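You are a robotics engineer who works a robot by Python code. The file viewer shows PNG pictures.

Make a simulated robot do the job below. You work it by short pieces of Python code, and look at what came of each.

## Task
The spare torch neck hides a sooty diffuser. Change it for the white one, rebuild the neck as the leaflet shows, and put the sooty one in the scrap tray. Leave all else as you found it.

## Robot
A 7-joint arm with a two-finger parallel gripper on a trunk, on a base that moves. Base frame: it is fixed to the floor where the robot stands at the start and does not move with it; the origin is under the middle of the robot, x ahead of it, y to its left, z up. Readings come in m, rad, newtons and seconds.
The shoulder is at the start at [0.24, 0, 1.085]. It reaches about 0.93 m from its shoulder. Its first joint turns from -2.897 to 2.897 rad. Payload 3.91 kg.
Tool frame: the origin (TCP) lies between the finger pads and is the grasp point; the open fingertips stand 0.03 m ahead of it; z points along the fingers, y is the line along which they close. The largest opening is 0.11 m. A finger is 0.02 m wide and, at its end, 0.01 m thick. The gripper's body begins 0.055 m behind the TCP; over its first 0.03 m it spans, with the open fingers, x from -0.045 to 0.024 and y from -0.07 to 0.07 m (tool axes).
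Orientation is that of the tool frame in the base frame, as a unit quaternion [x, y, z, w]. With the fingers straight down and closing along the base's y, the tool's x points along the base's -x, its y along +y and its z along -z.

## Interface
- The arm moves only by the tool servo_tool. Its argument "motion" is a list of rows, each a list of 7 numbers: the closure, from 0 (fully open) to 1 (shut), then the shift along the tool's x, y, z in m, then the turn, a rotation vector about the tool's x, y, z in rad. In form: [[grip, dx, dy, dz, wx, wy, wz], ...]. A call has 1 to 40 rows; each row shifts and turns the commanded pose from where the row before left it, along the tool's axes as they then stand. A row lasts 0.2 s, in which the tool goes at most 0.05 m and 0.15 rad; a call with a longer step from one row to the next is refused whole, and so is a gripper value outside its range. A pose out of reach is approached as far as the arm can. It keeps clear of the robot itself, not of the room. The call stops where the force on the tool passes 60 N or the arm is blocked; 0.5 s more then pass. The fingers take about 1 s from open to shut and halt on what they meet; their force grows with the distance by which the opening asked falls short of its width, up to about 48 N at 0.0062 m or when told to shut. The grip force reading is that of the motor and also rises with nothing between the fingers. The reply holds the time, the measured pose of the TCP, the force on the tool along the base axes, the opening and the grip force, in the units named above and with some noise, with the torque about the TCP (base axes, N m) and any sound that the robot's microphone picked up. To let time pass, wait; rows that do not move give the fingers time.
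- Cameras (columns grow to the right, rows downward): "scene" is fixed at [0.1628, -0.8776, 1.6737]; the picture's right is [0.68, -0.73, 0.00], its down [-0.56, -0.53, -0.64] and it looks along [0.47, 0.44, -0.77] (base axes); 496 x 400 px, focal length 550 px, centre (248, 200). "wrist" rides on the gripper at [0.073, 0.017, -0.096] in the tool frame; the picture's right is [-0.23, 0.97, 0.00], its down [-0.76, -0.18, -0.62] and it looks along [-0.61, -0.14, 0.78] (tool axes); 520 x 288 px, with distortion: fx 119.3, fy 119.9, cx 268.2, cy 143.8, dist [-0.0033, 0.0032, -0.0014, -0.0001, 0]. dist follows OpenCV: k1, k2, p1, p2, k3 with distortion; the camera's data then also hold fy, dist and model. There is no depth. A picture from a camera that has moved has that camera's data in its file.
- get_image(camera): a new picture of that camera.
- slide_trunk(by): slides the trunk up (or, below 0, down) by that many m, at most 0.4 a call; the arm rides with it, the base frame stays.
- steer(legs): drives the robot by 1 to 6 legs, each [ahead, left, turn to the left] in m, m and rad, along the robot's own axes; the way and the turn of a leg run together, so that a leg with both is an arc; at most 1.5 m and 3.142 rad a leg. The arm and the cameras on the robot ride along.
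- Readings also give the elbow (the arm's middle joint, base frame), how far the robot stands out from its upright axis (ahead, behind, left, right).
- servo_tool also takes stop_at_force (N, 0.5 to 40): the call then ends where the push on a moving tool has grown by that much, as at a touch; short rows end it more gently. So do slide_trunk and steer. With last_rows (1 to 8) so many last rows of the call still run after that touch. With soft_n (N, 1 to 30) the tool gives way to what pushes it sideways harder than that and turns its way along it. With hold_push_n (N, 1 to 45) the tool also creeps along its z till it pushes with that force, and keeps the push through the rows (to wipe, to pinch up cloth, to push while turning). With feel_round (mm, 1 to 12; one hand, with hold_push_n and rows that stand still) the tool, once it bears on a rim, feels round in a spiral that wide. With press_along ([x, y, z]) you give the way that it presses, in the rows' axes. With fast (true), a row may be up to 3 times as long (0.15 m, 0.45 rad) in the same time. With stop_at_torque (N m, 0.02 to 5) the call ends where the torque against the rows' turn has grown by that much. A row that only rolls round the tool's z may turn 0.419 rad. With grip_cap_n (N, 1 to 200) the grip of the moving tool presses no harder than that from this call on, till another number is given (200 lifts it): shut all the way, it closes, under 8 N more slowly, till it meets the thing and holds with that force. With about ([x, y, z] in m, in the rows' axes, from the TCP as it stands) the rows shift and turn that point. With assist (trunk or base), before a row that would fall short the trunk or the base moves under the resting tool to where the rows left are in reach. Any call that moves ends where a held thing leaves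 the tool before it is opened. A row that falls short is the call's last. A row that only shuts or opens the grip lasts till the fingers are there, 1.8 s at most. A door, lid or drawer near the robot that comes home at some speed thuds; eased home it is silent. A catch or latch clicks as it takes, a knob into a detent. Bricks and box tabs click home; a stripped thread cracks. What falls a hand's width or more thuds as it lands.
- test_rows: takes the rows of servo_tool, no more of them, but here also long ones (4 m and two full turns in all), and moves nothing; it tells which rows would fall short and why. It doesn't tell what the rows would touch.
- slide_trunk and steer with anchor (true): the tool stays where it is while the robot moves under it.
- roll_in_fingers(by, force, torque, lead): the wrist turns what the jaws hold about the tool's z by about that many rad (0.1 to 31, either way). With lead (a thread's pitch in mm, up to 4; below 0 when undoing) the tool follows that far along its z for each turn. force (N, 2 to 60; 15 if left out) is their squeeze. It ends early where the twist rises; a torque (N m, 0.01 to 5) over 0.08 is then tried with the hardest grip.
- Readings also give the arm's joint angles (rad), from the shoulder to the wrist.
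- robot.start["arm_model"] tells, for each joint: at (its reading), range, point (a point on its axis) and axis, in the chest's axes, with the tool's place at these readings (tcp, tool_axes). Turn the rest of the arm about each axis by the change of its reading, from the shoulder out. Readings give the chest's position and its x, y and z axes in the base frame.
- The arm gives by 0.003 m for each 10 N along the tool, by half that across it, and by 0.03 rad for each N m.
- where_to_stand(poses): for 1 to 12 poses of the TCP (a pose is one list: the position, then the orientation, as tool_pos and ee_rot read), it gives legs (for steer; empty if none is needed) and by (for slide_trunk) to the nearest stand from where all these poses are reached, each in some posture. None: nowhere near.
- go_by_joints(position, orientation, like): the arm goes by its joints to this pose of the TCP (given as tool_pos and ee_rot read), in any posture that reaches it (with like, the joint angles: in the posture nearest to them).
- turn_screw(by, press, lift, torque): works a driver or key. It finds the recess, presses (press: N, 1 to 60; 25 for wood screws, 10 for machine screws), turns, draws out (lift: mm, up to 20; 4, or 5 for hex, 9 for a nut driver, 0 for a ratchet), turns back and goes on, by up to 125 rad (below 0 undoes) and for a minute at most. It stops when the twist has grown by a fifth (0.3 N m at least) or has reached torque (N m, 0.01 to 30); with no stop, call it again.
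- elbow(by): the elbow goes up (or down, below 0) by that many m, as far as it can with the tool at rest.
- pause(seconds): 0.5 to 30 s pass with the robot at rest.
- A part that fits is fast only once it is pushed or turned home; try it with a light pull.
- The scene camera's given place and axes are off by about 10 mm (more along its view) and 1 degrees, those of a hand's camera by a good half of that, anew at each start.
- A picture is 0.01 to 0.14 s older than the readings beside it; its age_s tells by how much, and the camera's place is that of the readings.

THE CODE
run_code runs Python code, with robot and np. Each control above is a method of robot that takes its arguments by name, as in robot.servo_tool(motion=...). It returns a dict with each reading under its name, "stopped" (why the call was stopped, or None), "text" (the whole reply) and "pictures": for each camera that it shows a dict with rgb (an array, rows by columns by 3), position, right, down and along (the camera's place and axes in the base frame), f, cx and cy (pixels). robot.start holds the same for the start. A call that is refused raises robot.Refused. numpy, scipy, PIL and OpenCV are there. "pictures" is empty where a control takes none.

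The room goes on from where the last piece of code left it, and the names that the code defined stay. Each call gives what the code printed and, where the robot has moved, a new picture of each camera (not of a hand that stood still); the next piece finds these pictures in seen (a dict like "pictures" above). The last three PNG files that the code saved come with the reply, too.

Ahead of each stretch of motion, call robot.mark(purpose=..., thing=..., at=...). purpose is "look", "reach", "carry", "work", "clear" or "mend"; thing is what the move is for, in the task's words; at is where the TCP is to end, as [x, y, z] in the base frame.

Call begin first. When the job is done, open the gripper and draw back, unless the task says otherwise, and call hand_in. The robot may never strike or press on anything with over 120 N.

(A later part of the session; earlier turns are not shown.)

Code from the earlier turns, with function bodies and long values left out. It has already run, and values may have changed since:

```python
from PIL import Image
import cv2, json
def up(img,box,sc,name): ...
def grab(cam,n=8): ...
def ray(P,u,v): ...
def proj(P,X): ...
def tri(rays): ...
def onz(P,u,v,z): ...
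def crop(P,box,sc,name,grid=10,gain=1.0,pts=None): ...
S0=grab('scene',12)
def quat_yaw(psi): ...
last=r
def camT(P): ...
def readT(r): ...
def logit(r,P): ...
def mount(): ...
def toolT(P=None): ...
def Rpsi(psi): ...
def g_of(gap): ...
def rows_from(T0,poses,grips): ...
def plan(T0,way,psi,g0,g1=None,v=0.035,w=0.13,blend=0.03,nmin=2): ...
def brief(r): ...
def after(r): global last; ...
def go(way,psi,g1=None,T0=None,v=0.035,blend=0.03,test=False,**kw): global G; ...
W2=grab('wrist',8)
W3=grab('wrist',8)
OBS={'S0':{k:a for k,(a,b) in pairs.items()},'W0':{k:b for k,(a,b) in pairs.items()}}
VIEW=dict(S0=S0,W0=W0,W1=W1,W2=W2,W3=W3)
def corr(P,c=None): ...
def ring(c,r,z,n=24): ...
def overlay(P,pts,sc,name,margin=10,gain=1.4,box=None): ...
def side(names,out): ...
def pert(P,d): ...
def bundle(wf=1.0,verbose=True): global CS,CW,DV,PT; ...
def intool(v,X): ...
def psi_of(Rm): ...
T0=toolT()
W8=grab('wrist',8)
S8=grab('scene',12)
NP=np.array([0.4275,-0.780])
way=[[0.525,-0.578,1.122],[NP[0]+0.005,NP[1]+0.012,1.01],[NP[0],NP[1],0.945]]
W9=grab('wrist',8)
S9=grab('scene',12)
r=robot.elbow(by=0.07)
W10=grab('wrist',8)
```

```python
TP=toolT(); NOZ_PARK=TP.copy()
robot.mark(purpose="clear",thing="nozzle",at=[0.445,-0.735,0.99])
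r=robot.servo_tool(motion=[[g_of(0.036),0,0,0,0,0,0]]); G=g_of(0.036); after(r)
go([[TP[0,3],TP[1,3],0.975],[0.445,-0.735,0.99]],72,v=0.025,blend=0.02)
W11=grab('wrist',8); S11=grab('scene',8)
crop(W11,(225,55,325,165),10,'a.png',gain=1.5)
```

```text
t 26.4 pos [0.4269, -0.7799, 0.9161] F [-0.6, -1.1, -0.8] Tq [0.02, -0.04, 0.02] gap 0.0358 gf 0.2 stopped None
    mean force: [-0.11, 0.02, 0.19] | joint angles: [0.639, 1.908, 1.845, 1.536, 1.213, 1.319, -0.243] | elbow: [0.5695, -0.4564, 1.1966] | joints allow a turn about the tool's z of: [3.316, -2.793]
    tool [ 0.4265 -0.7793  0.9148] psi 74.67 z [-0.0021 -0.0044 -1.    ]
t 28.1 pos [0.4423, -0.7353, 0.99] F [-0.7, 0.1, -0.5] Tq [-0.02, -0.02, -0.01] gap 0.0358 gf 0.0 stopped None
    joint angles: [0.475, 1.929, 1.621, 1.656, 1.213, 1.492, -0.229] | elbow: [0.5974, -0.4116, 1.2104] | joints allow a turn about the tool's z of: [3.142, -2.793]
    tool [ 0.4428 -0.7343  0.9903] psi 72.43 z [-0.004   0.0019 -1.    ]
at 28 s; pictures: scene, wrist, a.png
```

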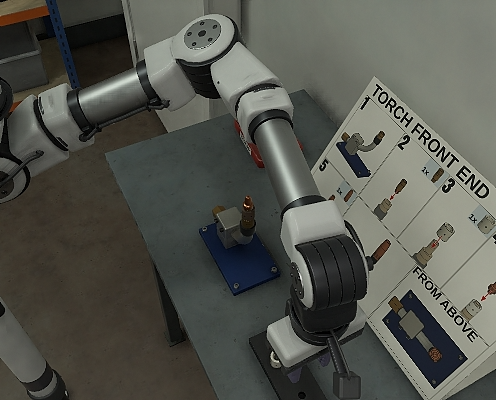

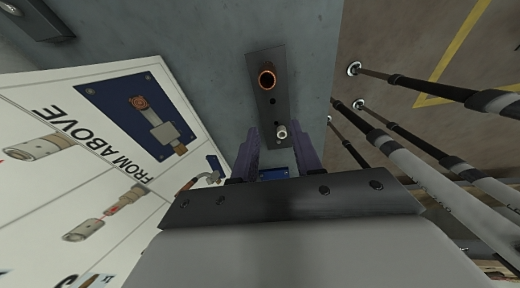

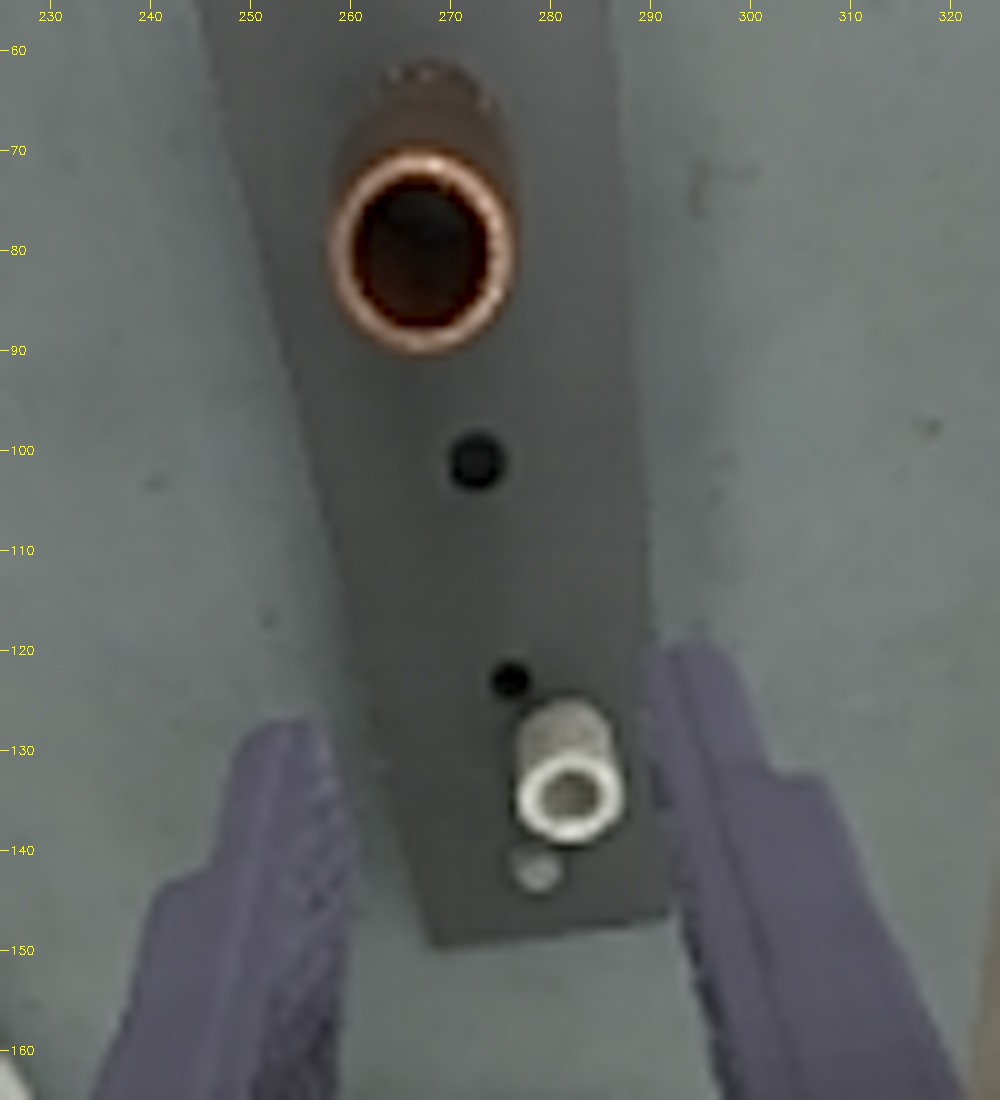

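```python
VIEW.update(W9=W9,W10=W10,W11=W11)
OBS['W11']=dict(hole2=(272.7,101.1),hole1=(276.0,122.9),white=(282.0,134.7),peg=(278.7,142.2),hB=(267.8,150.0))
OBS['W9']=dict(hC=(293.0,89.2),hD=(251.3,94.6),white=(284.0,167.0),hB=(268.2,176.8))
OBS['W10']=dict(hC=(296.2,96.9),hD=(247.0,103.6))
OBS['S0']['hole1']=(287,369)
bundle()
N=PT['noz'][:2].copy()
robot.mark(purpose="reach",thing="contact tip",at=[N[0],N[1],1.053])
go([[0.49,-0.64,1.095],[N[0]-0.003,N[1]-0.008,1.095],[N[0],N[1],1.085]],70,g1=g_of(0.028),blend=0.04)
W12=grab('wrist',10); S12=grab('scene',8)
m=np.vstack([ring(N,0.004,1.039,12),ring(N,0.0078,1.022,16),ring(N,0.0098,1.0145),ring(N,0.0098,0.995),ring(N,0.0125,0.975)])
overlay(W12,m,16,'t0.png',box=(250,90,298,145),gain=1.6); overlay(S9,m,16,'t1.png',box=(232,188,264,243),gain=1.6); side(['t0.png','t1.png'],'a.png')
crop(W12,(250,90,298,145),18,'b.png',gain=1.6)
```

```text
CW [-0.0054 -0.0034  0.0035  0.0059 -0.0058 -0.0184] sd [0.0004 0.0005 0.0009 0.003  0.0021 0.0021]
CS [ 0.0076  0.0021  0.0072  0.0008 -0.0036 -0.0115] sd [0.0028 0.0035 0.0025 0.0041 0.0032 0.0025]
W0 [ 0.0002 -0.0001  0.0002 -0.001  -0.0002  0.0001]
W1 [ 0.0001  0.0002 -0.0002  0.0004 -0.0008 -0.0013]
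W2 [-0.0001 -0.0002  0.0003  0.0002  0.0002  0.0002]
W3 [-0.     -0.0002 -0.0004 -0.0001  0.0001 -0.0006]
W4 [-0.0004  0.0011  0.0004  0.      0.0004  0.0005]
W11 [-0.0001 -0.0009 -0.0002 -0.0008  0.0001  0.0002]
W9 [-0.0001  0.0007  0.0002  0.0003  0.0002  0.0012]
W10 [ 0.0003 -0.0002 -0.0004 -0.0003 -0.0002 -0.0002]
L1 [ 0.6928 -0.4827  0.8513] [0.0012 0.0009 0.0021]
L2 [ 0.5622 -0.8833  0.8497] [0.0016 0.0065 0.005 ]
blkA [ 0.5623 -0.4341  0.9161] [0.0007 0.0007 0.0012]
blkB [ 0.5491 -0.4702  0.9169] [0.0007 0.0007 0.0014]
blkC [ 0.5973 -0.4469  0.9173] [0.0008 0.0008 0.0015]
blkD [ 0.5843 -0.4833  0.9184] [0.0009 0.0008 0.0018]
boltA [ 0.5516 -0.4129  0.8639] [0.0008 0.0008 0.0014]
boltB [ 0.5073 -0.5368  0.8627] [0.0006 0.0007 0.0012]
boltC [ 0.5752 -0.5614  0.8628] [0.0007 0.0008 0.0017]
boltD [ 0.6202 -0.4372  0.8603] [0.0011 0.0009 0.0023]
hA [ 0.4532 -0.6177  0.8603] [0.0006 0.0008 0.0011]
hB [ 0.509  -0.6381  0.8608] [0.0006 0.0008 0.0011]
hC [ 0.3895 -0.7957  0.8611] [0.0006 0.0008 0.0015]
hD [ 0.4449 -0.8157  0.8603] [0.0006 0.0007 0.0014]
hole1 [ 0.4569 -0.694   0.8612] [0.001  0.0012 0.0028]
hole2 [ 0.442  -0.7363  0.8609] [0.0006 0.001  0.0013]
noz [ 0.5518 -0.5201  1.0481] [0.0005 0.0006 0.0009]
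peg [ 0.4727 -0.6515  0.8683] [0.0006 0.0008 0.0011]
plateA [ 0.5467 -0.4017  0.8566] [0.0009 0.0008 0.0015]
plateB [ 0.4962 -0.5423  0.8556] [0.0006 0.0008 0.0012]
plateC [ 0.5797 -0.5726  0.8563] [0.0008 0.0008 0.0017]
plateD [ 0.6308 -0.4317  0.8572] [0.002 0.001 0.005]
white [ 0.4546 -0.6749  0.8811] [0.0006 0.0009 0.0011]
rms 0.2896782760691629
S0 blkA [-0.86 -0.11]
S0 blkB [-0.27  0.93]
W0 plateB [-0.11 -0.62]
W0 blkB [-0.8  0.1]
W1 blkC [-0.58 -0.26]
W0 (0.01, -0.055, 0.03) [-0.08 -0.37]
W0 (-0.01, -0.055, 0.03) [-0.05  0.77]
W0 (0.01, 0.055, 0.03) [0.37 0.12]
W0 (-0.01, 0.055, 0.03) [-0.35 -0.07]
W3 (0.01, -0.02745, 0.03) [-0.2  -0.14]
W3 (-0.01, -0.02745, 0.03) [0.05 0.47]
W3 (0.01, 0.02745, 0.03) [-0.28 -0.15]
W4 (0.01, -0.01995, 0.03) [ 0.28 -0.52]
W4 (-0.01, -0.01995, 0.03) [0.47 0.19]
W4 (0.01, 0.01995, 0.03) [-0.73 -0.14]
t 30.7 pos [0.5527, -0.5234, 1.086] F [-0.6, 0.2, -0.3] Tq [0.01, 0.0, 0.03] gap 0.0289 gf 0.0 stopped None
    joint angles: [-0.213, 1.887, 1.175, 2.058, 1.105, 1.752, -0.03] | elbow: [0.6508, -0.185, 1.2109] | joints allow a turn about the tool's z of: [3.142, -3.142]
    tool [ 0.5524 -0.5212  1.0839] psi 70.03 z [ 0.0048  0.0021 -1.    ]
at 31 s; pictures: scene, wrist, a.png, b.png
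```

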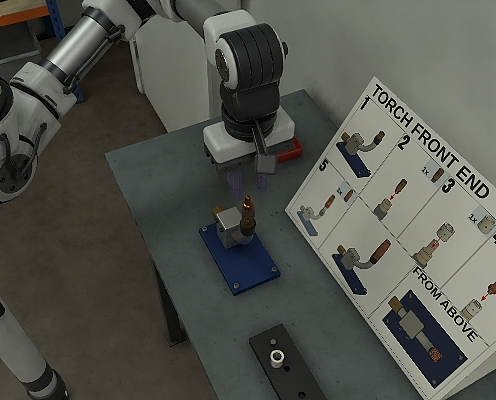

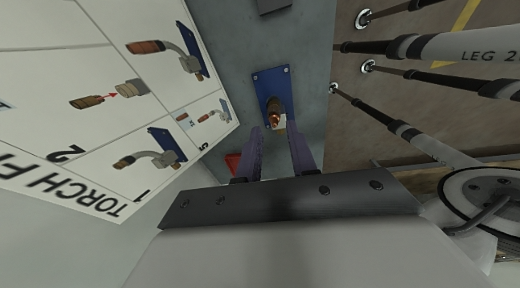

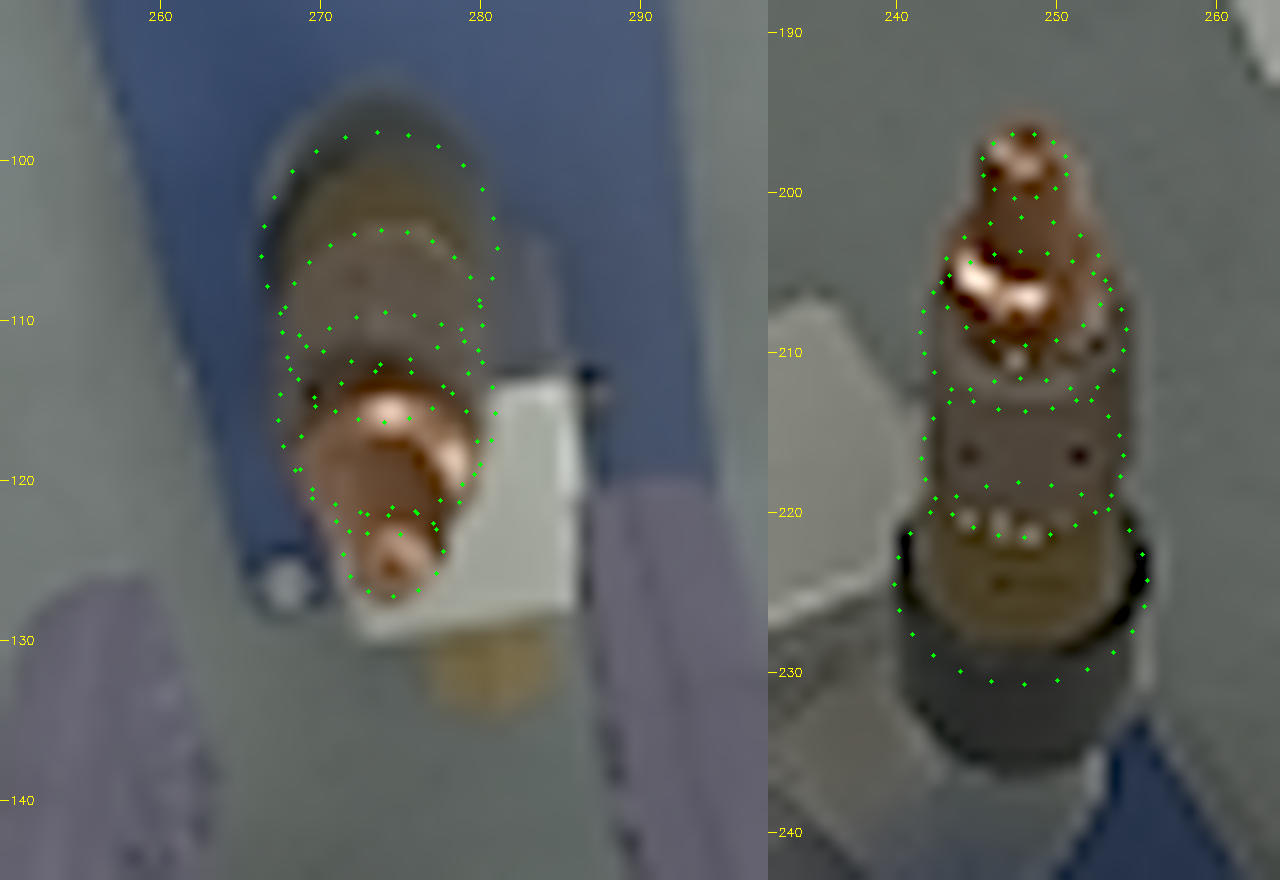

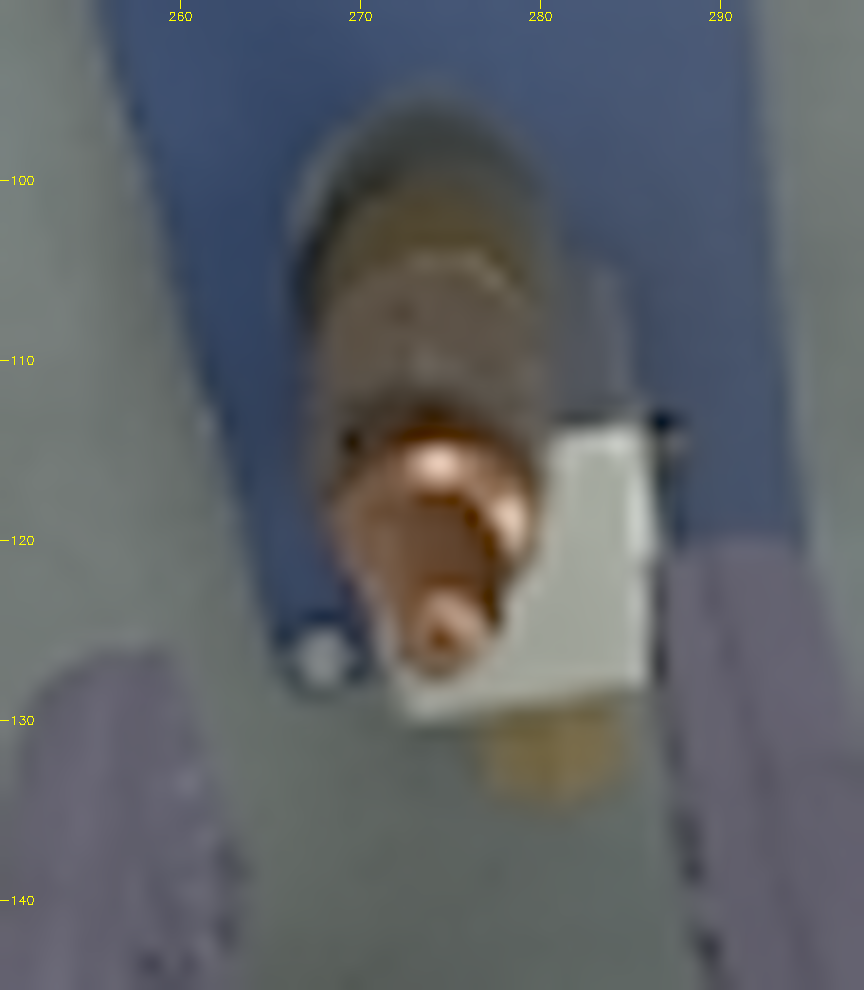

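```python
go([[N[0],N[1],1.0542]],70,g1=g_of(0.018),v=0.012)
W13=grab('wrist',10); S13=grab('scene',8)
m=np.vstack([ring(N,0.004,1.0385,12),ring(N,0.0078,1.021,16),ring(N,0.0098,0.995)])
overlay(W13,m,16,'t0.png',box=(250,100,298,155),gain=1.6); crop(S13,(228,180,268,235),16,'t1.png',gain=1.6); side(['t0.png','t1.png'],'a.png')
```

```text
t 32.1 pos [0.554, -0.522, 1.0557] F [0.5, -0.2, -0.5] Tq [0.02, -0.05, 0.01] gap 0.0183 gf 0.1 stopped None
    joint angles: [-0.22, 1.834, 1.22, 2.103, 1.161, 1.721, -0.033] | elbow: [0.6586, -0.1816, 1.19] | joints allow a turn about the tool's z of: [3.142, -3.142]
    tool [ 0.5535 -0.5215  1.0545] psi 69.62 z [-0.0007 -0.0046 -1.    ]
at 32 s; pictures: scene, wrist, a.png
```

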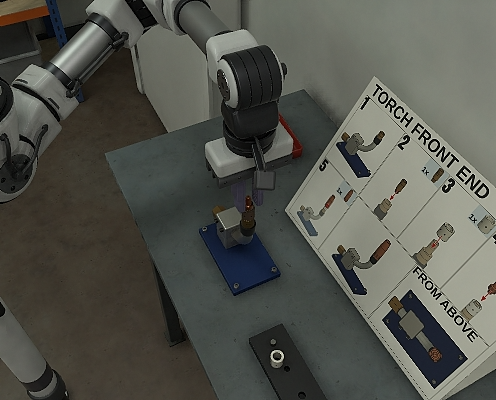

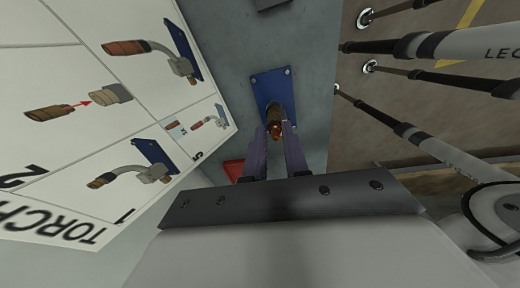

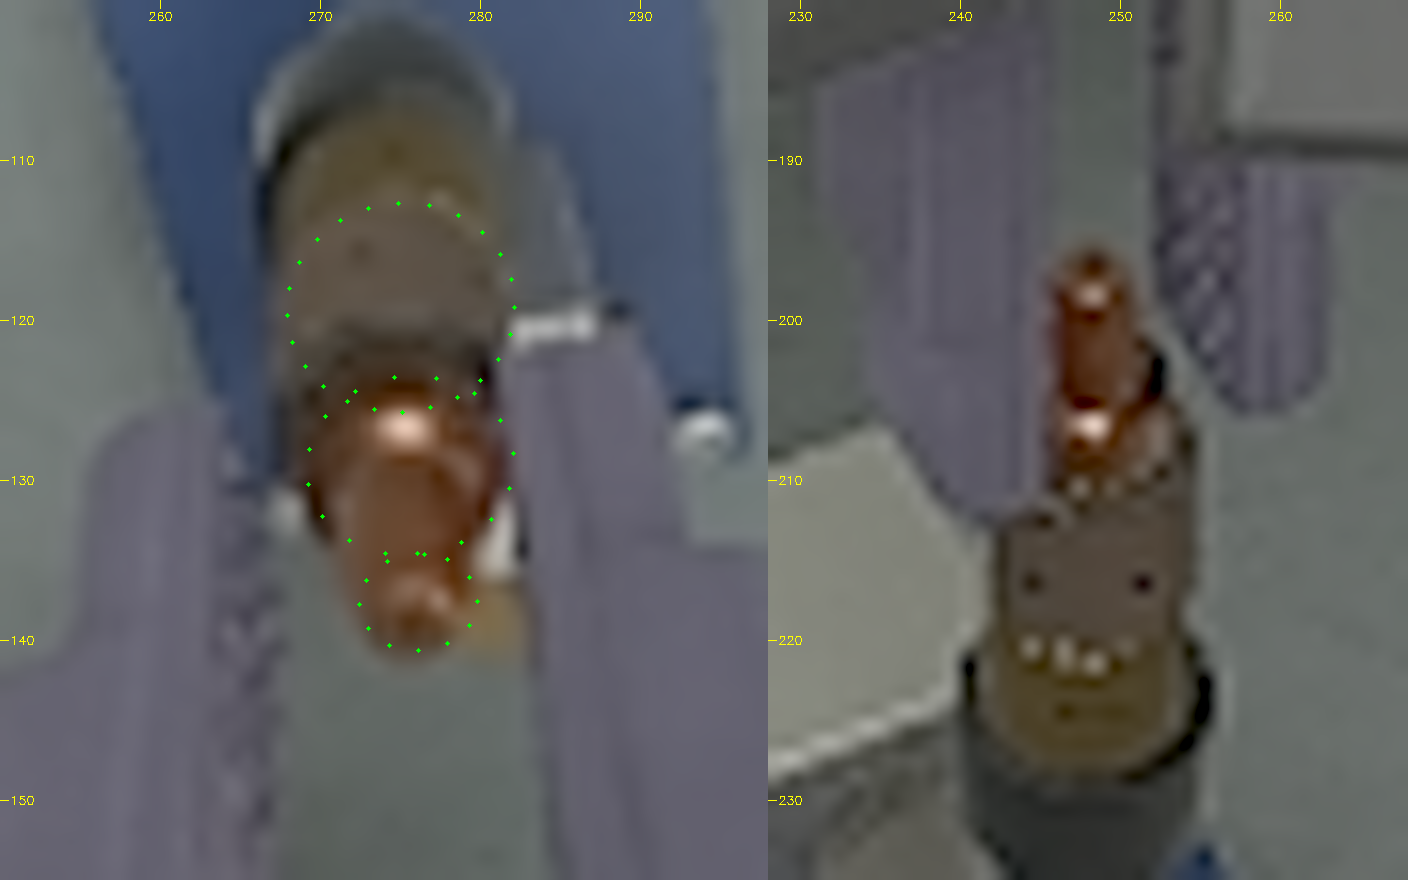

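```python
def in_tool_at(P,uv,z):
    Tt=toolT(P); X=onz(corr(P),*uv,z); return Tt[:3,:3].T@(X-Tt[:3,3])
d=in_tool_at(W13,(275.5,137.8),1.0385); print(d, in_tool_at(W13,(275.2,129.4),1.021))
robot.mark(purpose="reach",thing="contact tip",at=[N[0],N[1],1.0538])
r=robot.servo_tool(motion=[[g_of(0.013),d[0],d[1],0.0005,0,0,0],[1,0,0,0,0,0,0],[1,0,0,0,0,0,0],[1,0,0,0,0,0,0]]); G=1.0
after(r); W14=grab('wrist',8); S14=grab('scene',8)
overlay(W14,m,16,'t0.png',box=(250,100,298,155),gain=1.6); crop(S14,(228,180,268,235),16,'t1.png',gain=1.6); side(['t0.png','t1.png'],'a.png')
```

```text
[-0.0009  0.0014  0.016 ] [-0.001   0.0016  0.0335]
t 33.1 pos [0.5511, -0.5191, 1.0543] F [-0.6, 0.1, -0.1] Tq [0.02, 0.04, -0.02] gap 0.0124 gf 47.8 stopped None
    mean force: [0.41, -0.01, -0.32] | joint angles: [-0.223, 1.834, 1.218, 2.11, 1.161, 1.721, -0.037] | elbow: [0.6602, -0.1802, 1.1895] | joints allow a turn about the tool's z of: [3.142, -3.142]
    tool [ 0.5515 -0.5192  1.0534] psi 69.54 z [-0.0009 -0.0023 -1.    ]
at 33 s; pictures: scene, wrist, a.png
```

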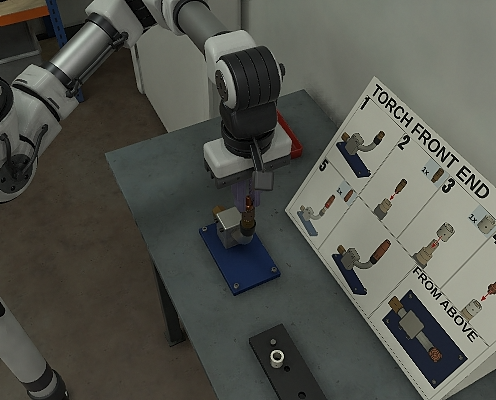

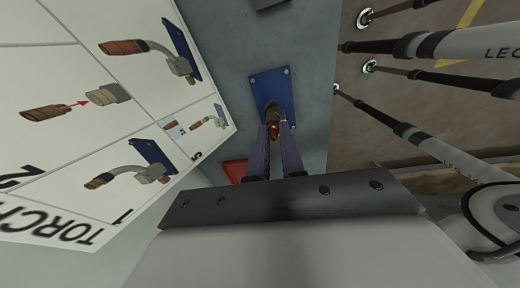

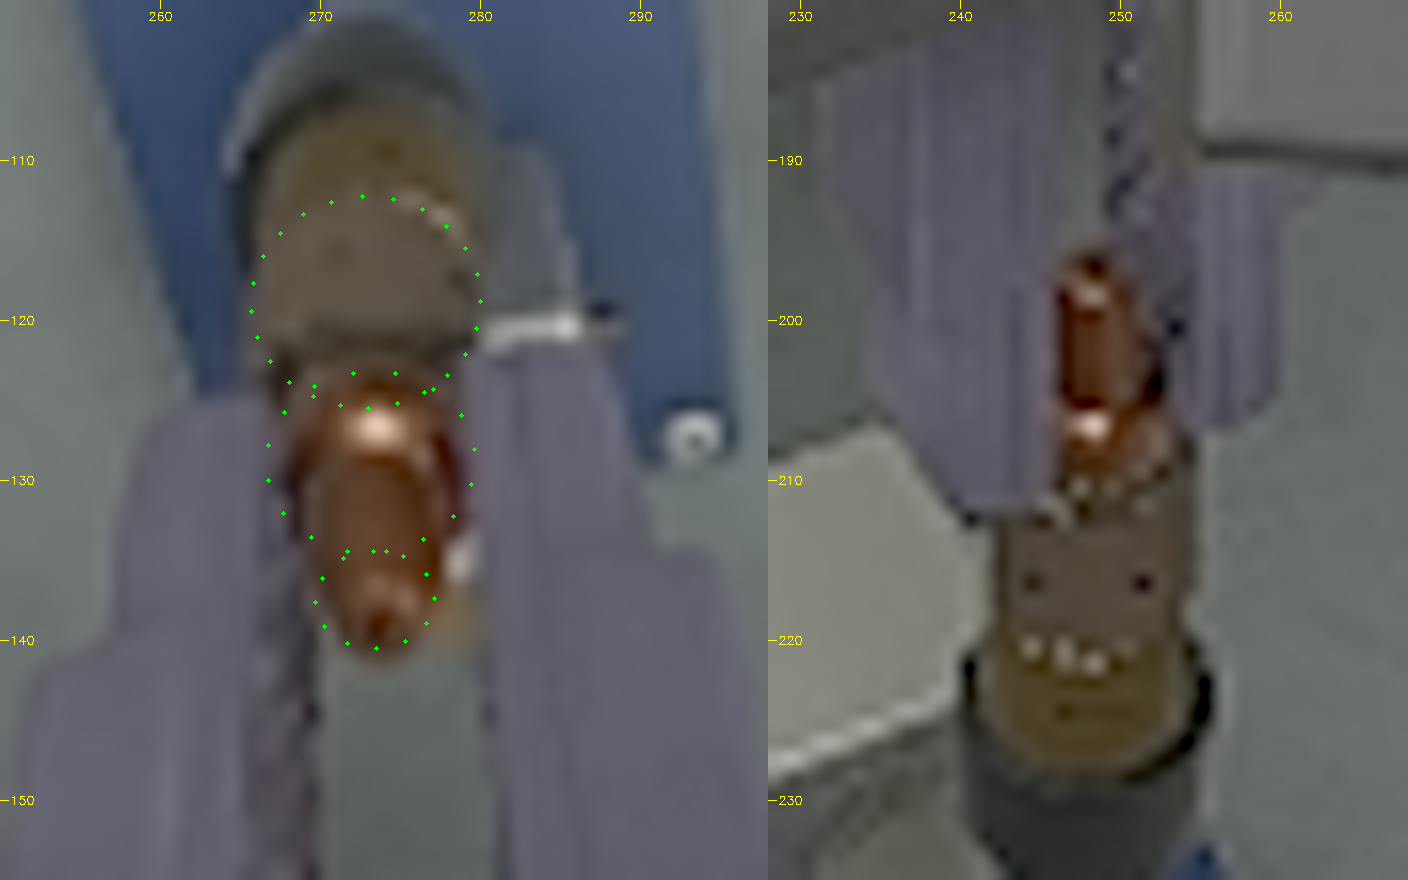

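```python
L1=PT['L1'];L2=PT['L2']
ex=(L2-L1);ex[2]=0;ex/=np.linalg.norm(ex)
top,e=tri([ray(corr(S0),374.5,76),ray(corr(W3),128.5,210.5)]); print(top,e)
ey=top-L1; ey-=ex*(ey@ex); H=np.linalg.norm(ey); ey/=H; print(ex,ey,H,np.linalg.norm(L2-L1))
def rect(P,a0,a1,b0,b1,res=0.0003):
    A,B=np.meshgrid(np.arange(a0,a1,res),np.arange(b1,b0,-res))
    X=L1+A.reshape(-1,1)*ex+B.reshape(-1,1)*ey
    uv=proj(corr(P),X).reshape(A.shape+(2,)).astype(np.float32)-0.5
    return np.clip(cv2.remap(P['f32'],uv[...,0],uv[...,1],cv2.INTER_CUBIC),0,255).astype(np.uint8)
Image.fromarray(rect(W2,0,0.43,0,0.31)).save('a.png')
Image.fromarray(np.hstack([rect(P,0.21,0.43,0.13,0.29,0.0003) for P in (W11,W9)])).save('b.png')
Image.fromarray(np.hstack([rect(W14,0.0,0.22,0.0,0.29,0.0003),rect(S0,0.0,0.3,0.0,0.29,0.0003)])).save('c.png')
```

```text
[ 0.8416 -0.5279  1.1077] [0.0003019115332769068, 0.00030191153327714513]
[-0.3098 -0.9508  0.    ] [ 0.4931 -0.1607  0.855 ] 0.29993743713221654 0.421388281770323
at 33 s; pictures: a.png, b.png, c.png
```

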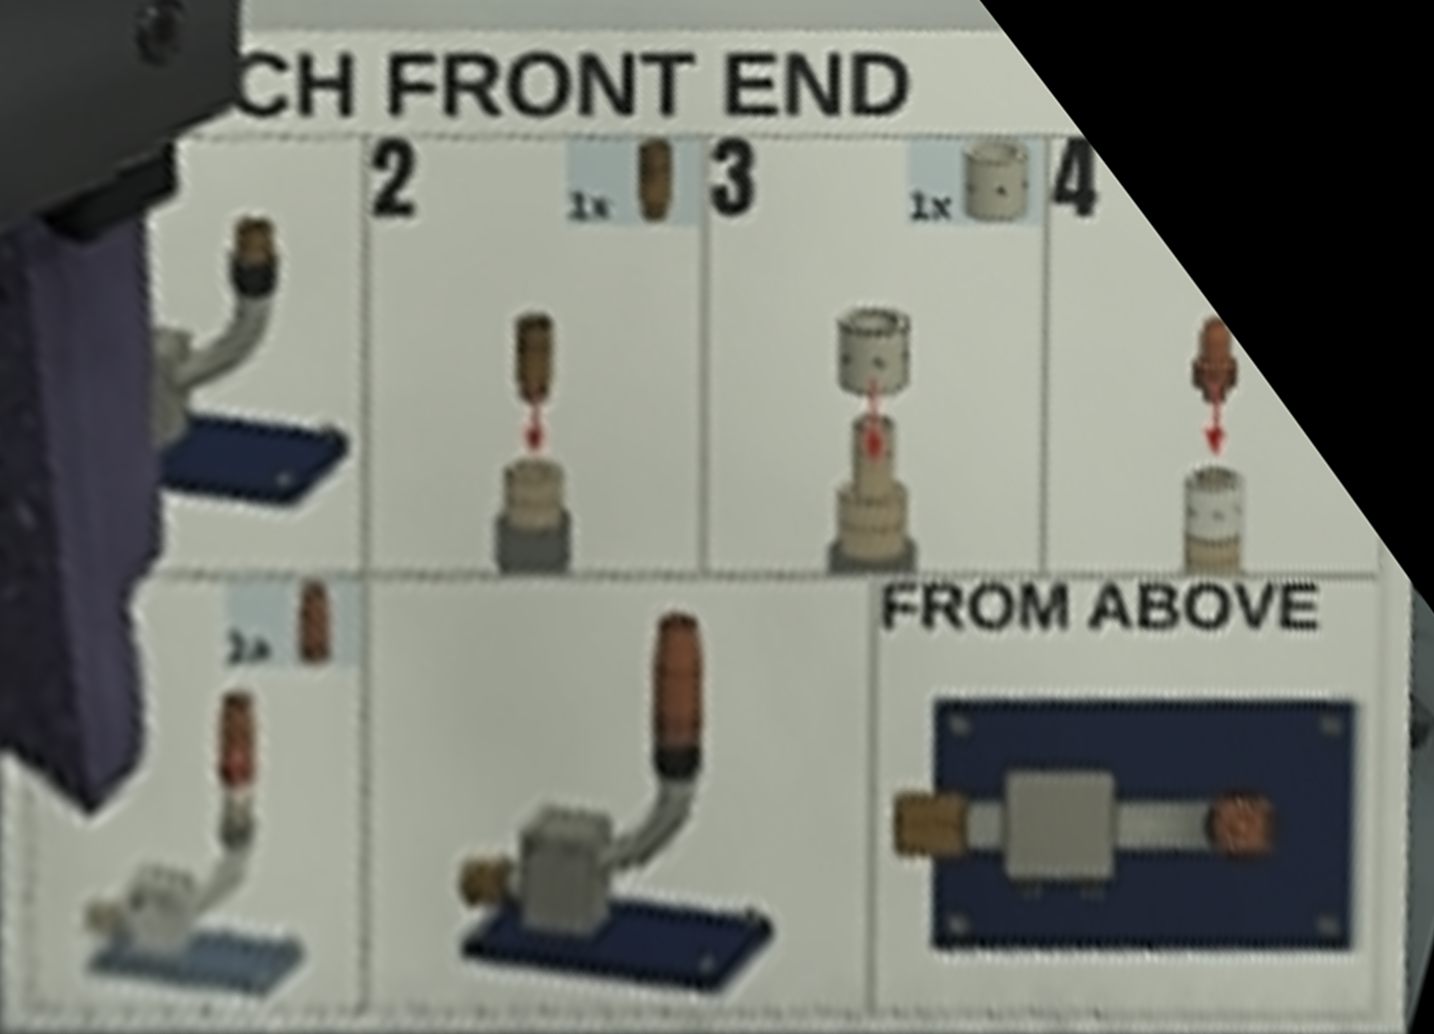

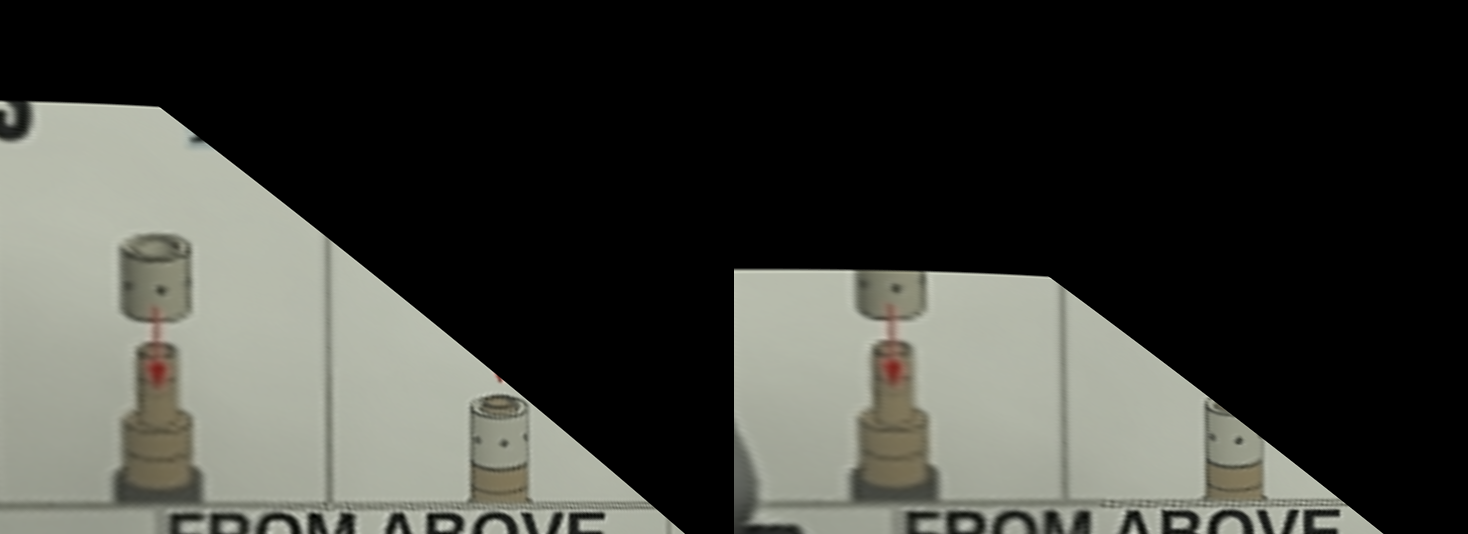

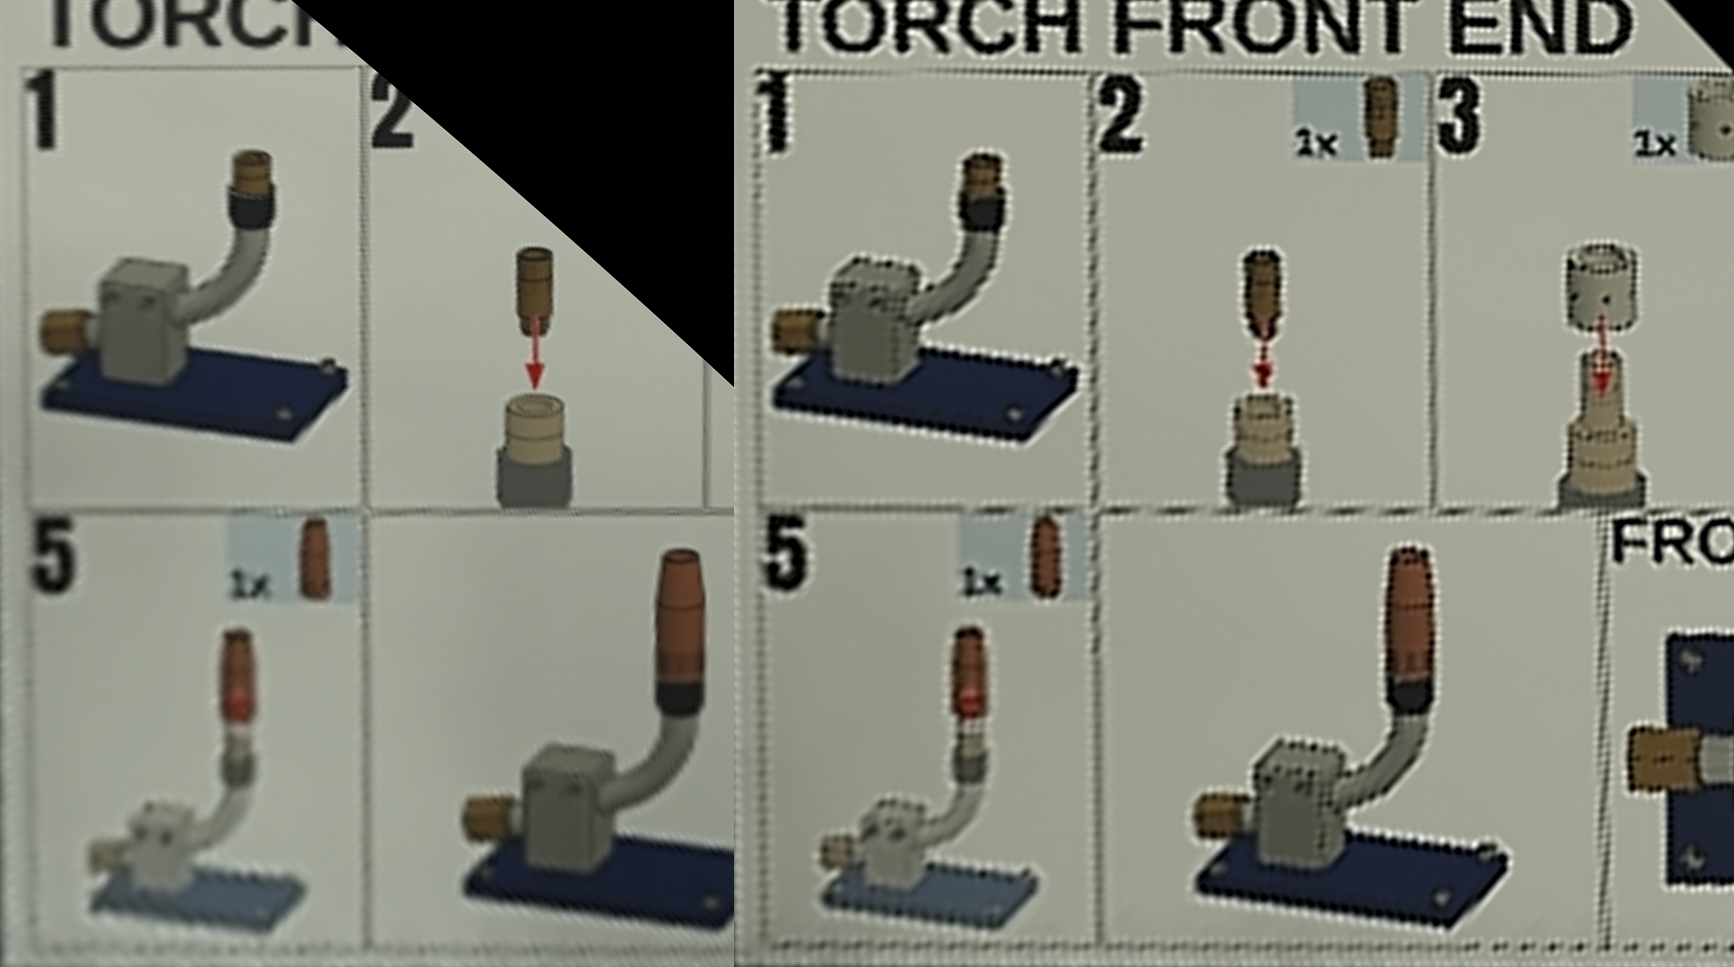

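```python
robot.mark(purpose="mend",thing="contact tip: grip its collar deeper",at=[N[0],N[1],1.0477])
g=g_of(0.02)
r=robot.servo_tool(motion=[[g,0,0,0,0,0,0],[g,-0.0003,0,0.003,0,0,0],[g,0,0,0.003,0,0,0],[g,0,0,0,0,0,0],[1,0,0,0,0,0,0],[1,0,0,0,0,0,0],[1,0,0,0,0,0,0]]); G=1.0
after(r); W15=grab('wrist',8); S15=grab('scene',8)
overlay(W15,m,16,'t0.png',box=(250,100,298,155),gain=1.6); crop(S15,(228,180,268,235),16,'t1.png',gain=1.6); side(['t0.png','t1.png'],'a.png')
```

```text
t 35.3 pos [0.5524, -0.5189, 1.0503] F [0.6, 0.8, 5.1] Tq [0.01, -0.05, -0.05] gap 0.0131 gf 48.1 stopped None
    mean force: [0.72, 0.76, 3.96] | joint angles: [-0.225, 1.829, 1.227, 2.117, 1.169, 1.714, -0.037] | elbow: [0.6589, -0.1775, 1.1875] | joints allow a turn about the tool's z of: [3.142, -3.142]
    tool [ 0.5526 -0.5187  1.0502] psi 69.53 z [ 0.0005 -0.0033 -1.    ]
at 35 s; pictures: scene, wrist, a.png
```

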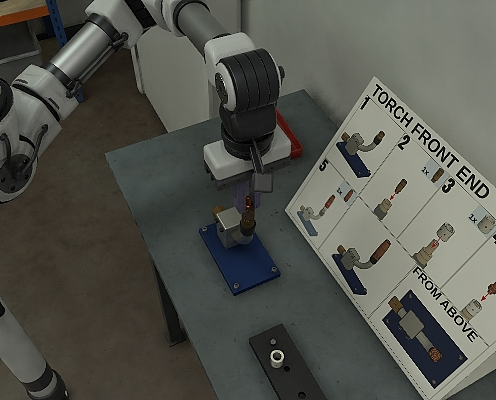

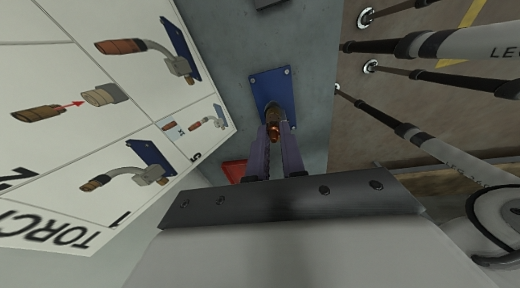

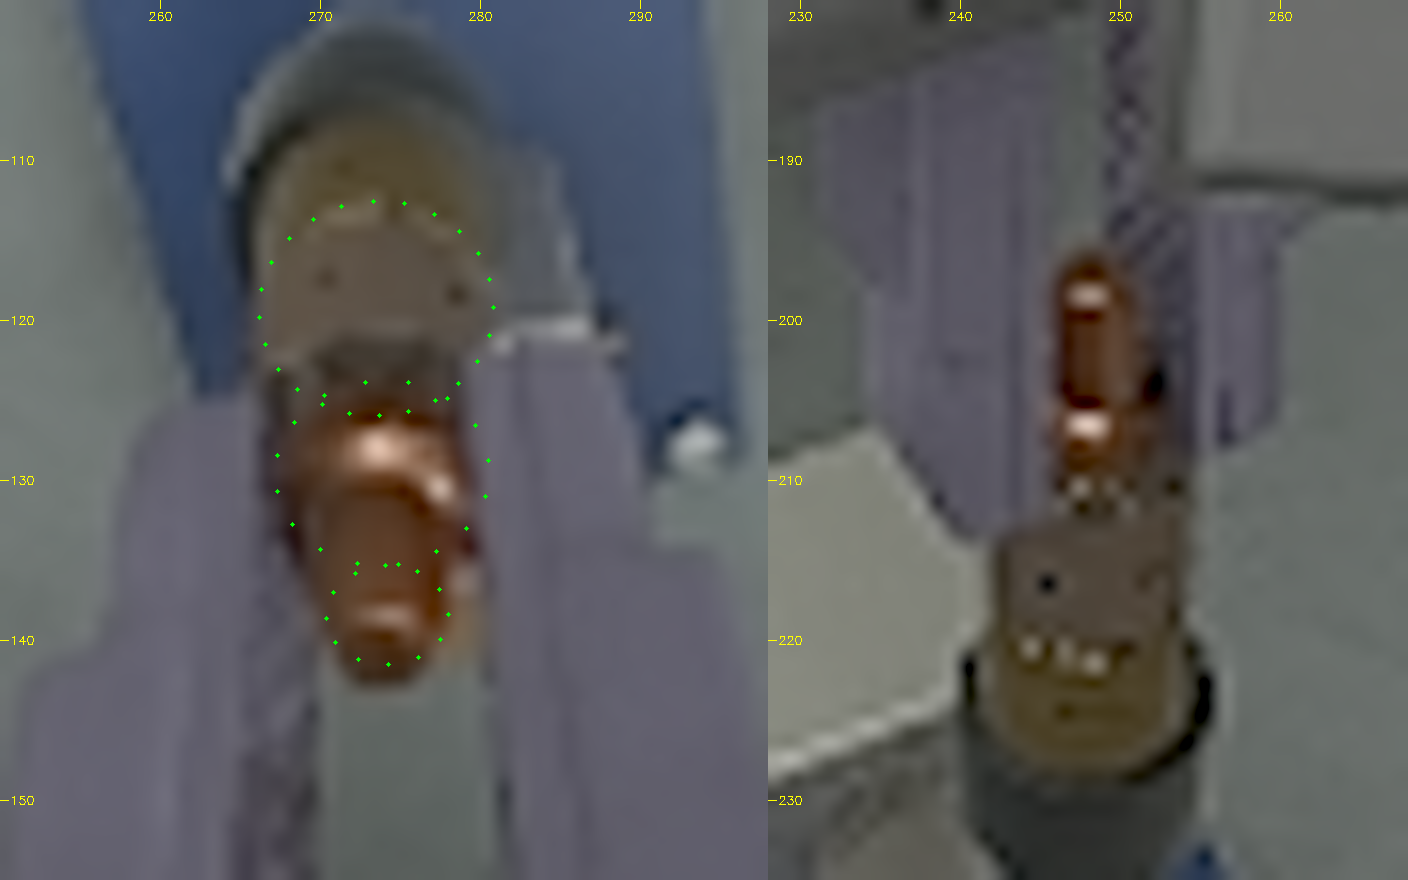

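```python
TT=toolT()
robot.mark(purpose="work",thing="contact tip: loosen it",at=[N[0],N[1],1.054])
r=robot.servo_tool(motion=[[1,0,0,-0.0025,0,0,0],[1,0,0,-0.0015,0,0,-0.04]]+[[1,0,0,-0.0002,0,0,-0.08]]*6+[[1,0,0,0,0,0,0]]*3,stop_at_torque=0.5); after(r)
W16=grab('wrist',8); S16=grab('scene',8)
overlay(W16,m,16,'t0.png',box=(250,100,298,155),gain=1.6); crop(S16,(228,180,268,235),16,'t1.png',gain=1.6); side(['t0.png','t1.png'],'a.png')
```

```text
t 37.6 pos [0.5503, -0.5194, 1.0504] F [-4.1, 3.6, -12.2] Tq [0.01, 0.0, -0.02] gap 0.0131 gf 47.8 stopped None
    mean force: [-4.21, 3.19, -12.07] | joint angles: [-0.251, 1.92, 1.271, 2.115, 1.114, 1.634, -0.522] | elbow: [0.6451, -0.174, 1.2178] | joints allow a turn about the tool's z of: [3.665, -2.618]
    tool [ 0.5504 -0.5195  1.0502] psi 99.48 z [-0.0024  0.0038 -1.    ]
at 38 s; pictures: scene, wrist, a.png
```

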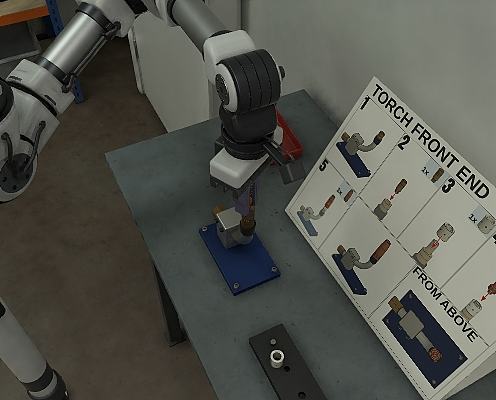

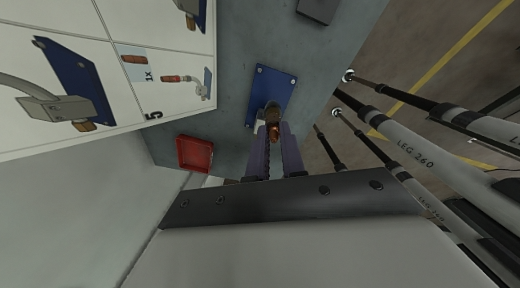

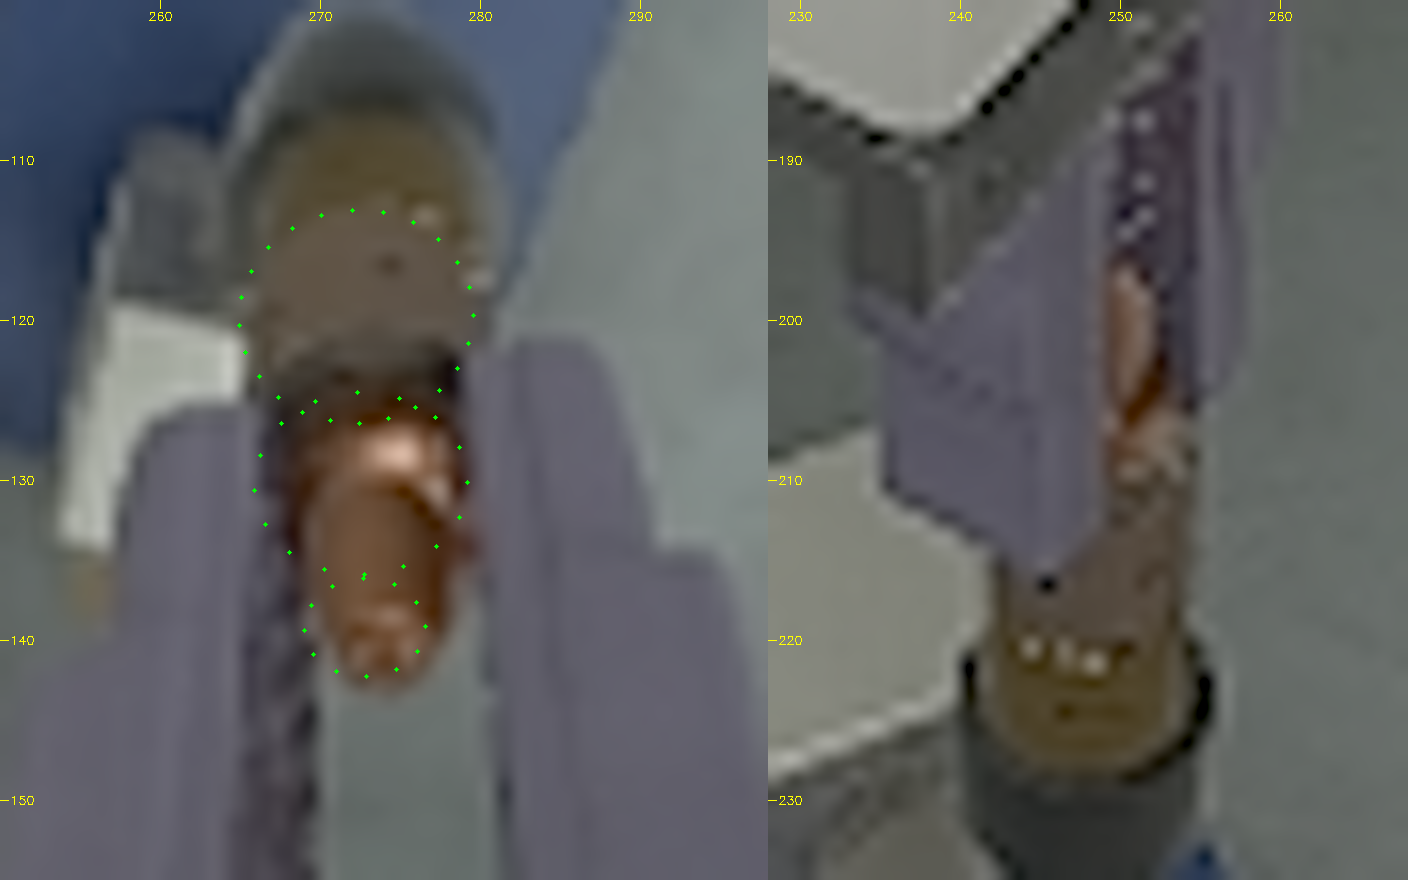

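```python
def shift_world(dw,T0=None):
    if T0 is None: T0=toolT()
    return [float(x) for x in T0[:3,:3].T@np.array(dw)]
robot.mark(purpose="work",thing="contact tip: unscrew it",at=[N[0],N[1],1.056])
r=robot.servo_tool(motion=[[1]+shift_world([-0.0006,0.0005,-0.0026])+[0,0,-0.1]]); after(r)
r=robot.roll_in_fingers(by=-12.5,force=25,lead=-1.0); print(r['text']); after(r)
W17=grab('wrist',8); S17=grab('scene',8)
overlay(W17,m,16,'t0.png',box=(250,100,298,155),gain=1.6); crop(S17,(228,180,268,235),16,'t1.png',gain=1.6); side(['t0.png','t1.png'],'a.png')
```

```text
t 38.2 pos [0.5501, -0.5194, 1.0504] F [-5.4, -0.1, -4.3] Tq [0.02, -0.06, -0.04] gap 0.0131 gf 47.3 stopped None
    joint angles: [-0.26, 1.936, 1.278, 2.117, 1.105, 1.614, -0.618] | elbow: [0.645, -0.1703, 1.224] | joints allow a turn about the tool's z of: [3.665, -2.443]
    tool [ 0.5502 -0.519   1.05  ] psi 105.40 z [-0.006   0.0005 -1.    ]
t: 94.8
tool_pos: [0.5522, -0.5222, 1.0556]
ee_rot: [0.775, -0.632, -0.002, 0.002]
wrist_force: [0.0, -0.2, 0.5]
mean force: [0.04, -0.04, -0.16]
wrist_torque: [0.02, 0.01, 0.02]
finger_gap: 0.0226
grip_force: 0.0
joint angles: [-0.216, 1.838, 1.225, 2.103, 1.157, 1.716, -0.595]
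elbow: [0.6599, -0.1833, 1.1964]
trunk travel left (down, up): [-0.601, 0.081]
robot x, y, heading: [0.074, -0.2246, 0.001]
stands out: [0.656, 0.34, 0.34, 0.399]
chest position: [0.2151, -0.2241, 1.0866]
chest axes: [[1.0, 0.0016, 0.0], [-0.0016, 1.0, 0.0], [0.0, 0.0, 1.0]]
fingers rolled: -12.497
strokes: 6
t 94.8 pos [0.5522, -0.5222, 1.0556] F [0.0, -0.2, 0.5] Tq [0.02, 0.01, 0.02] gap 0.0226 gf 0.0 stopped None
    mean force: [0.04, -0.04, -0.16] | joint angles: [-0.216, 1.838, 1.225, 2.103, 1.157, 1.716, -0.595] | elbow: [0.6599, -0.1833, 1.1964] | fingers rolled: -12.497 | strokes: 6
    tool [ 0.5511 -0.5218  1.0551] psi 101.62 z [-0.0052 -0.0008 -1.    ]
at 95 s; pictures: scene, wrist, a.png
```

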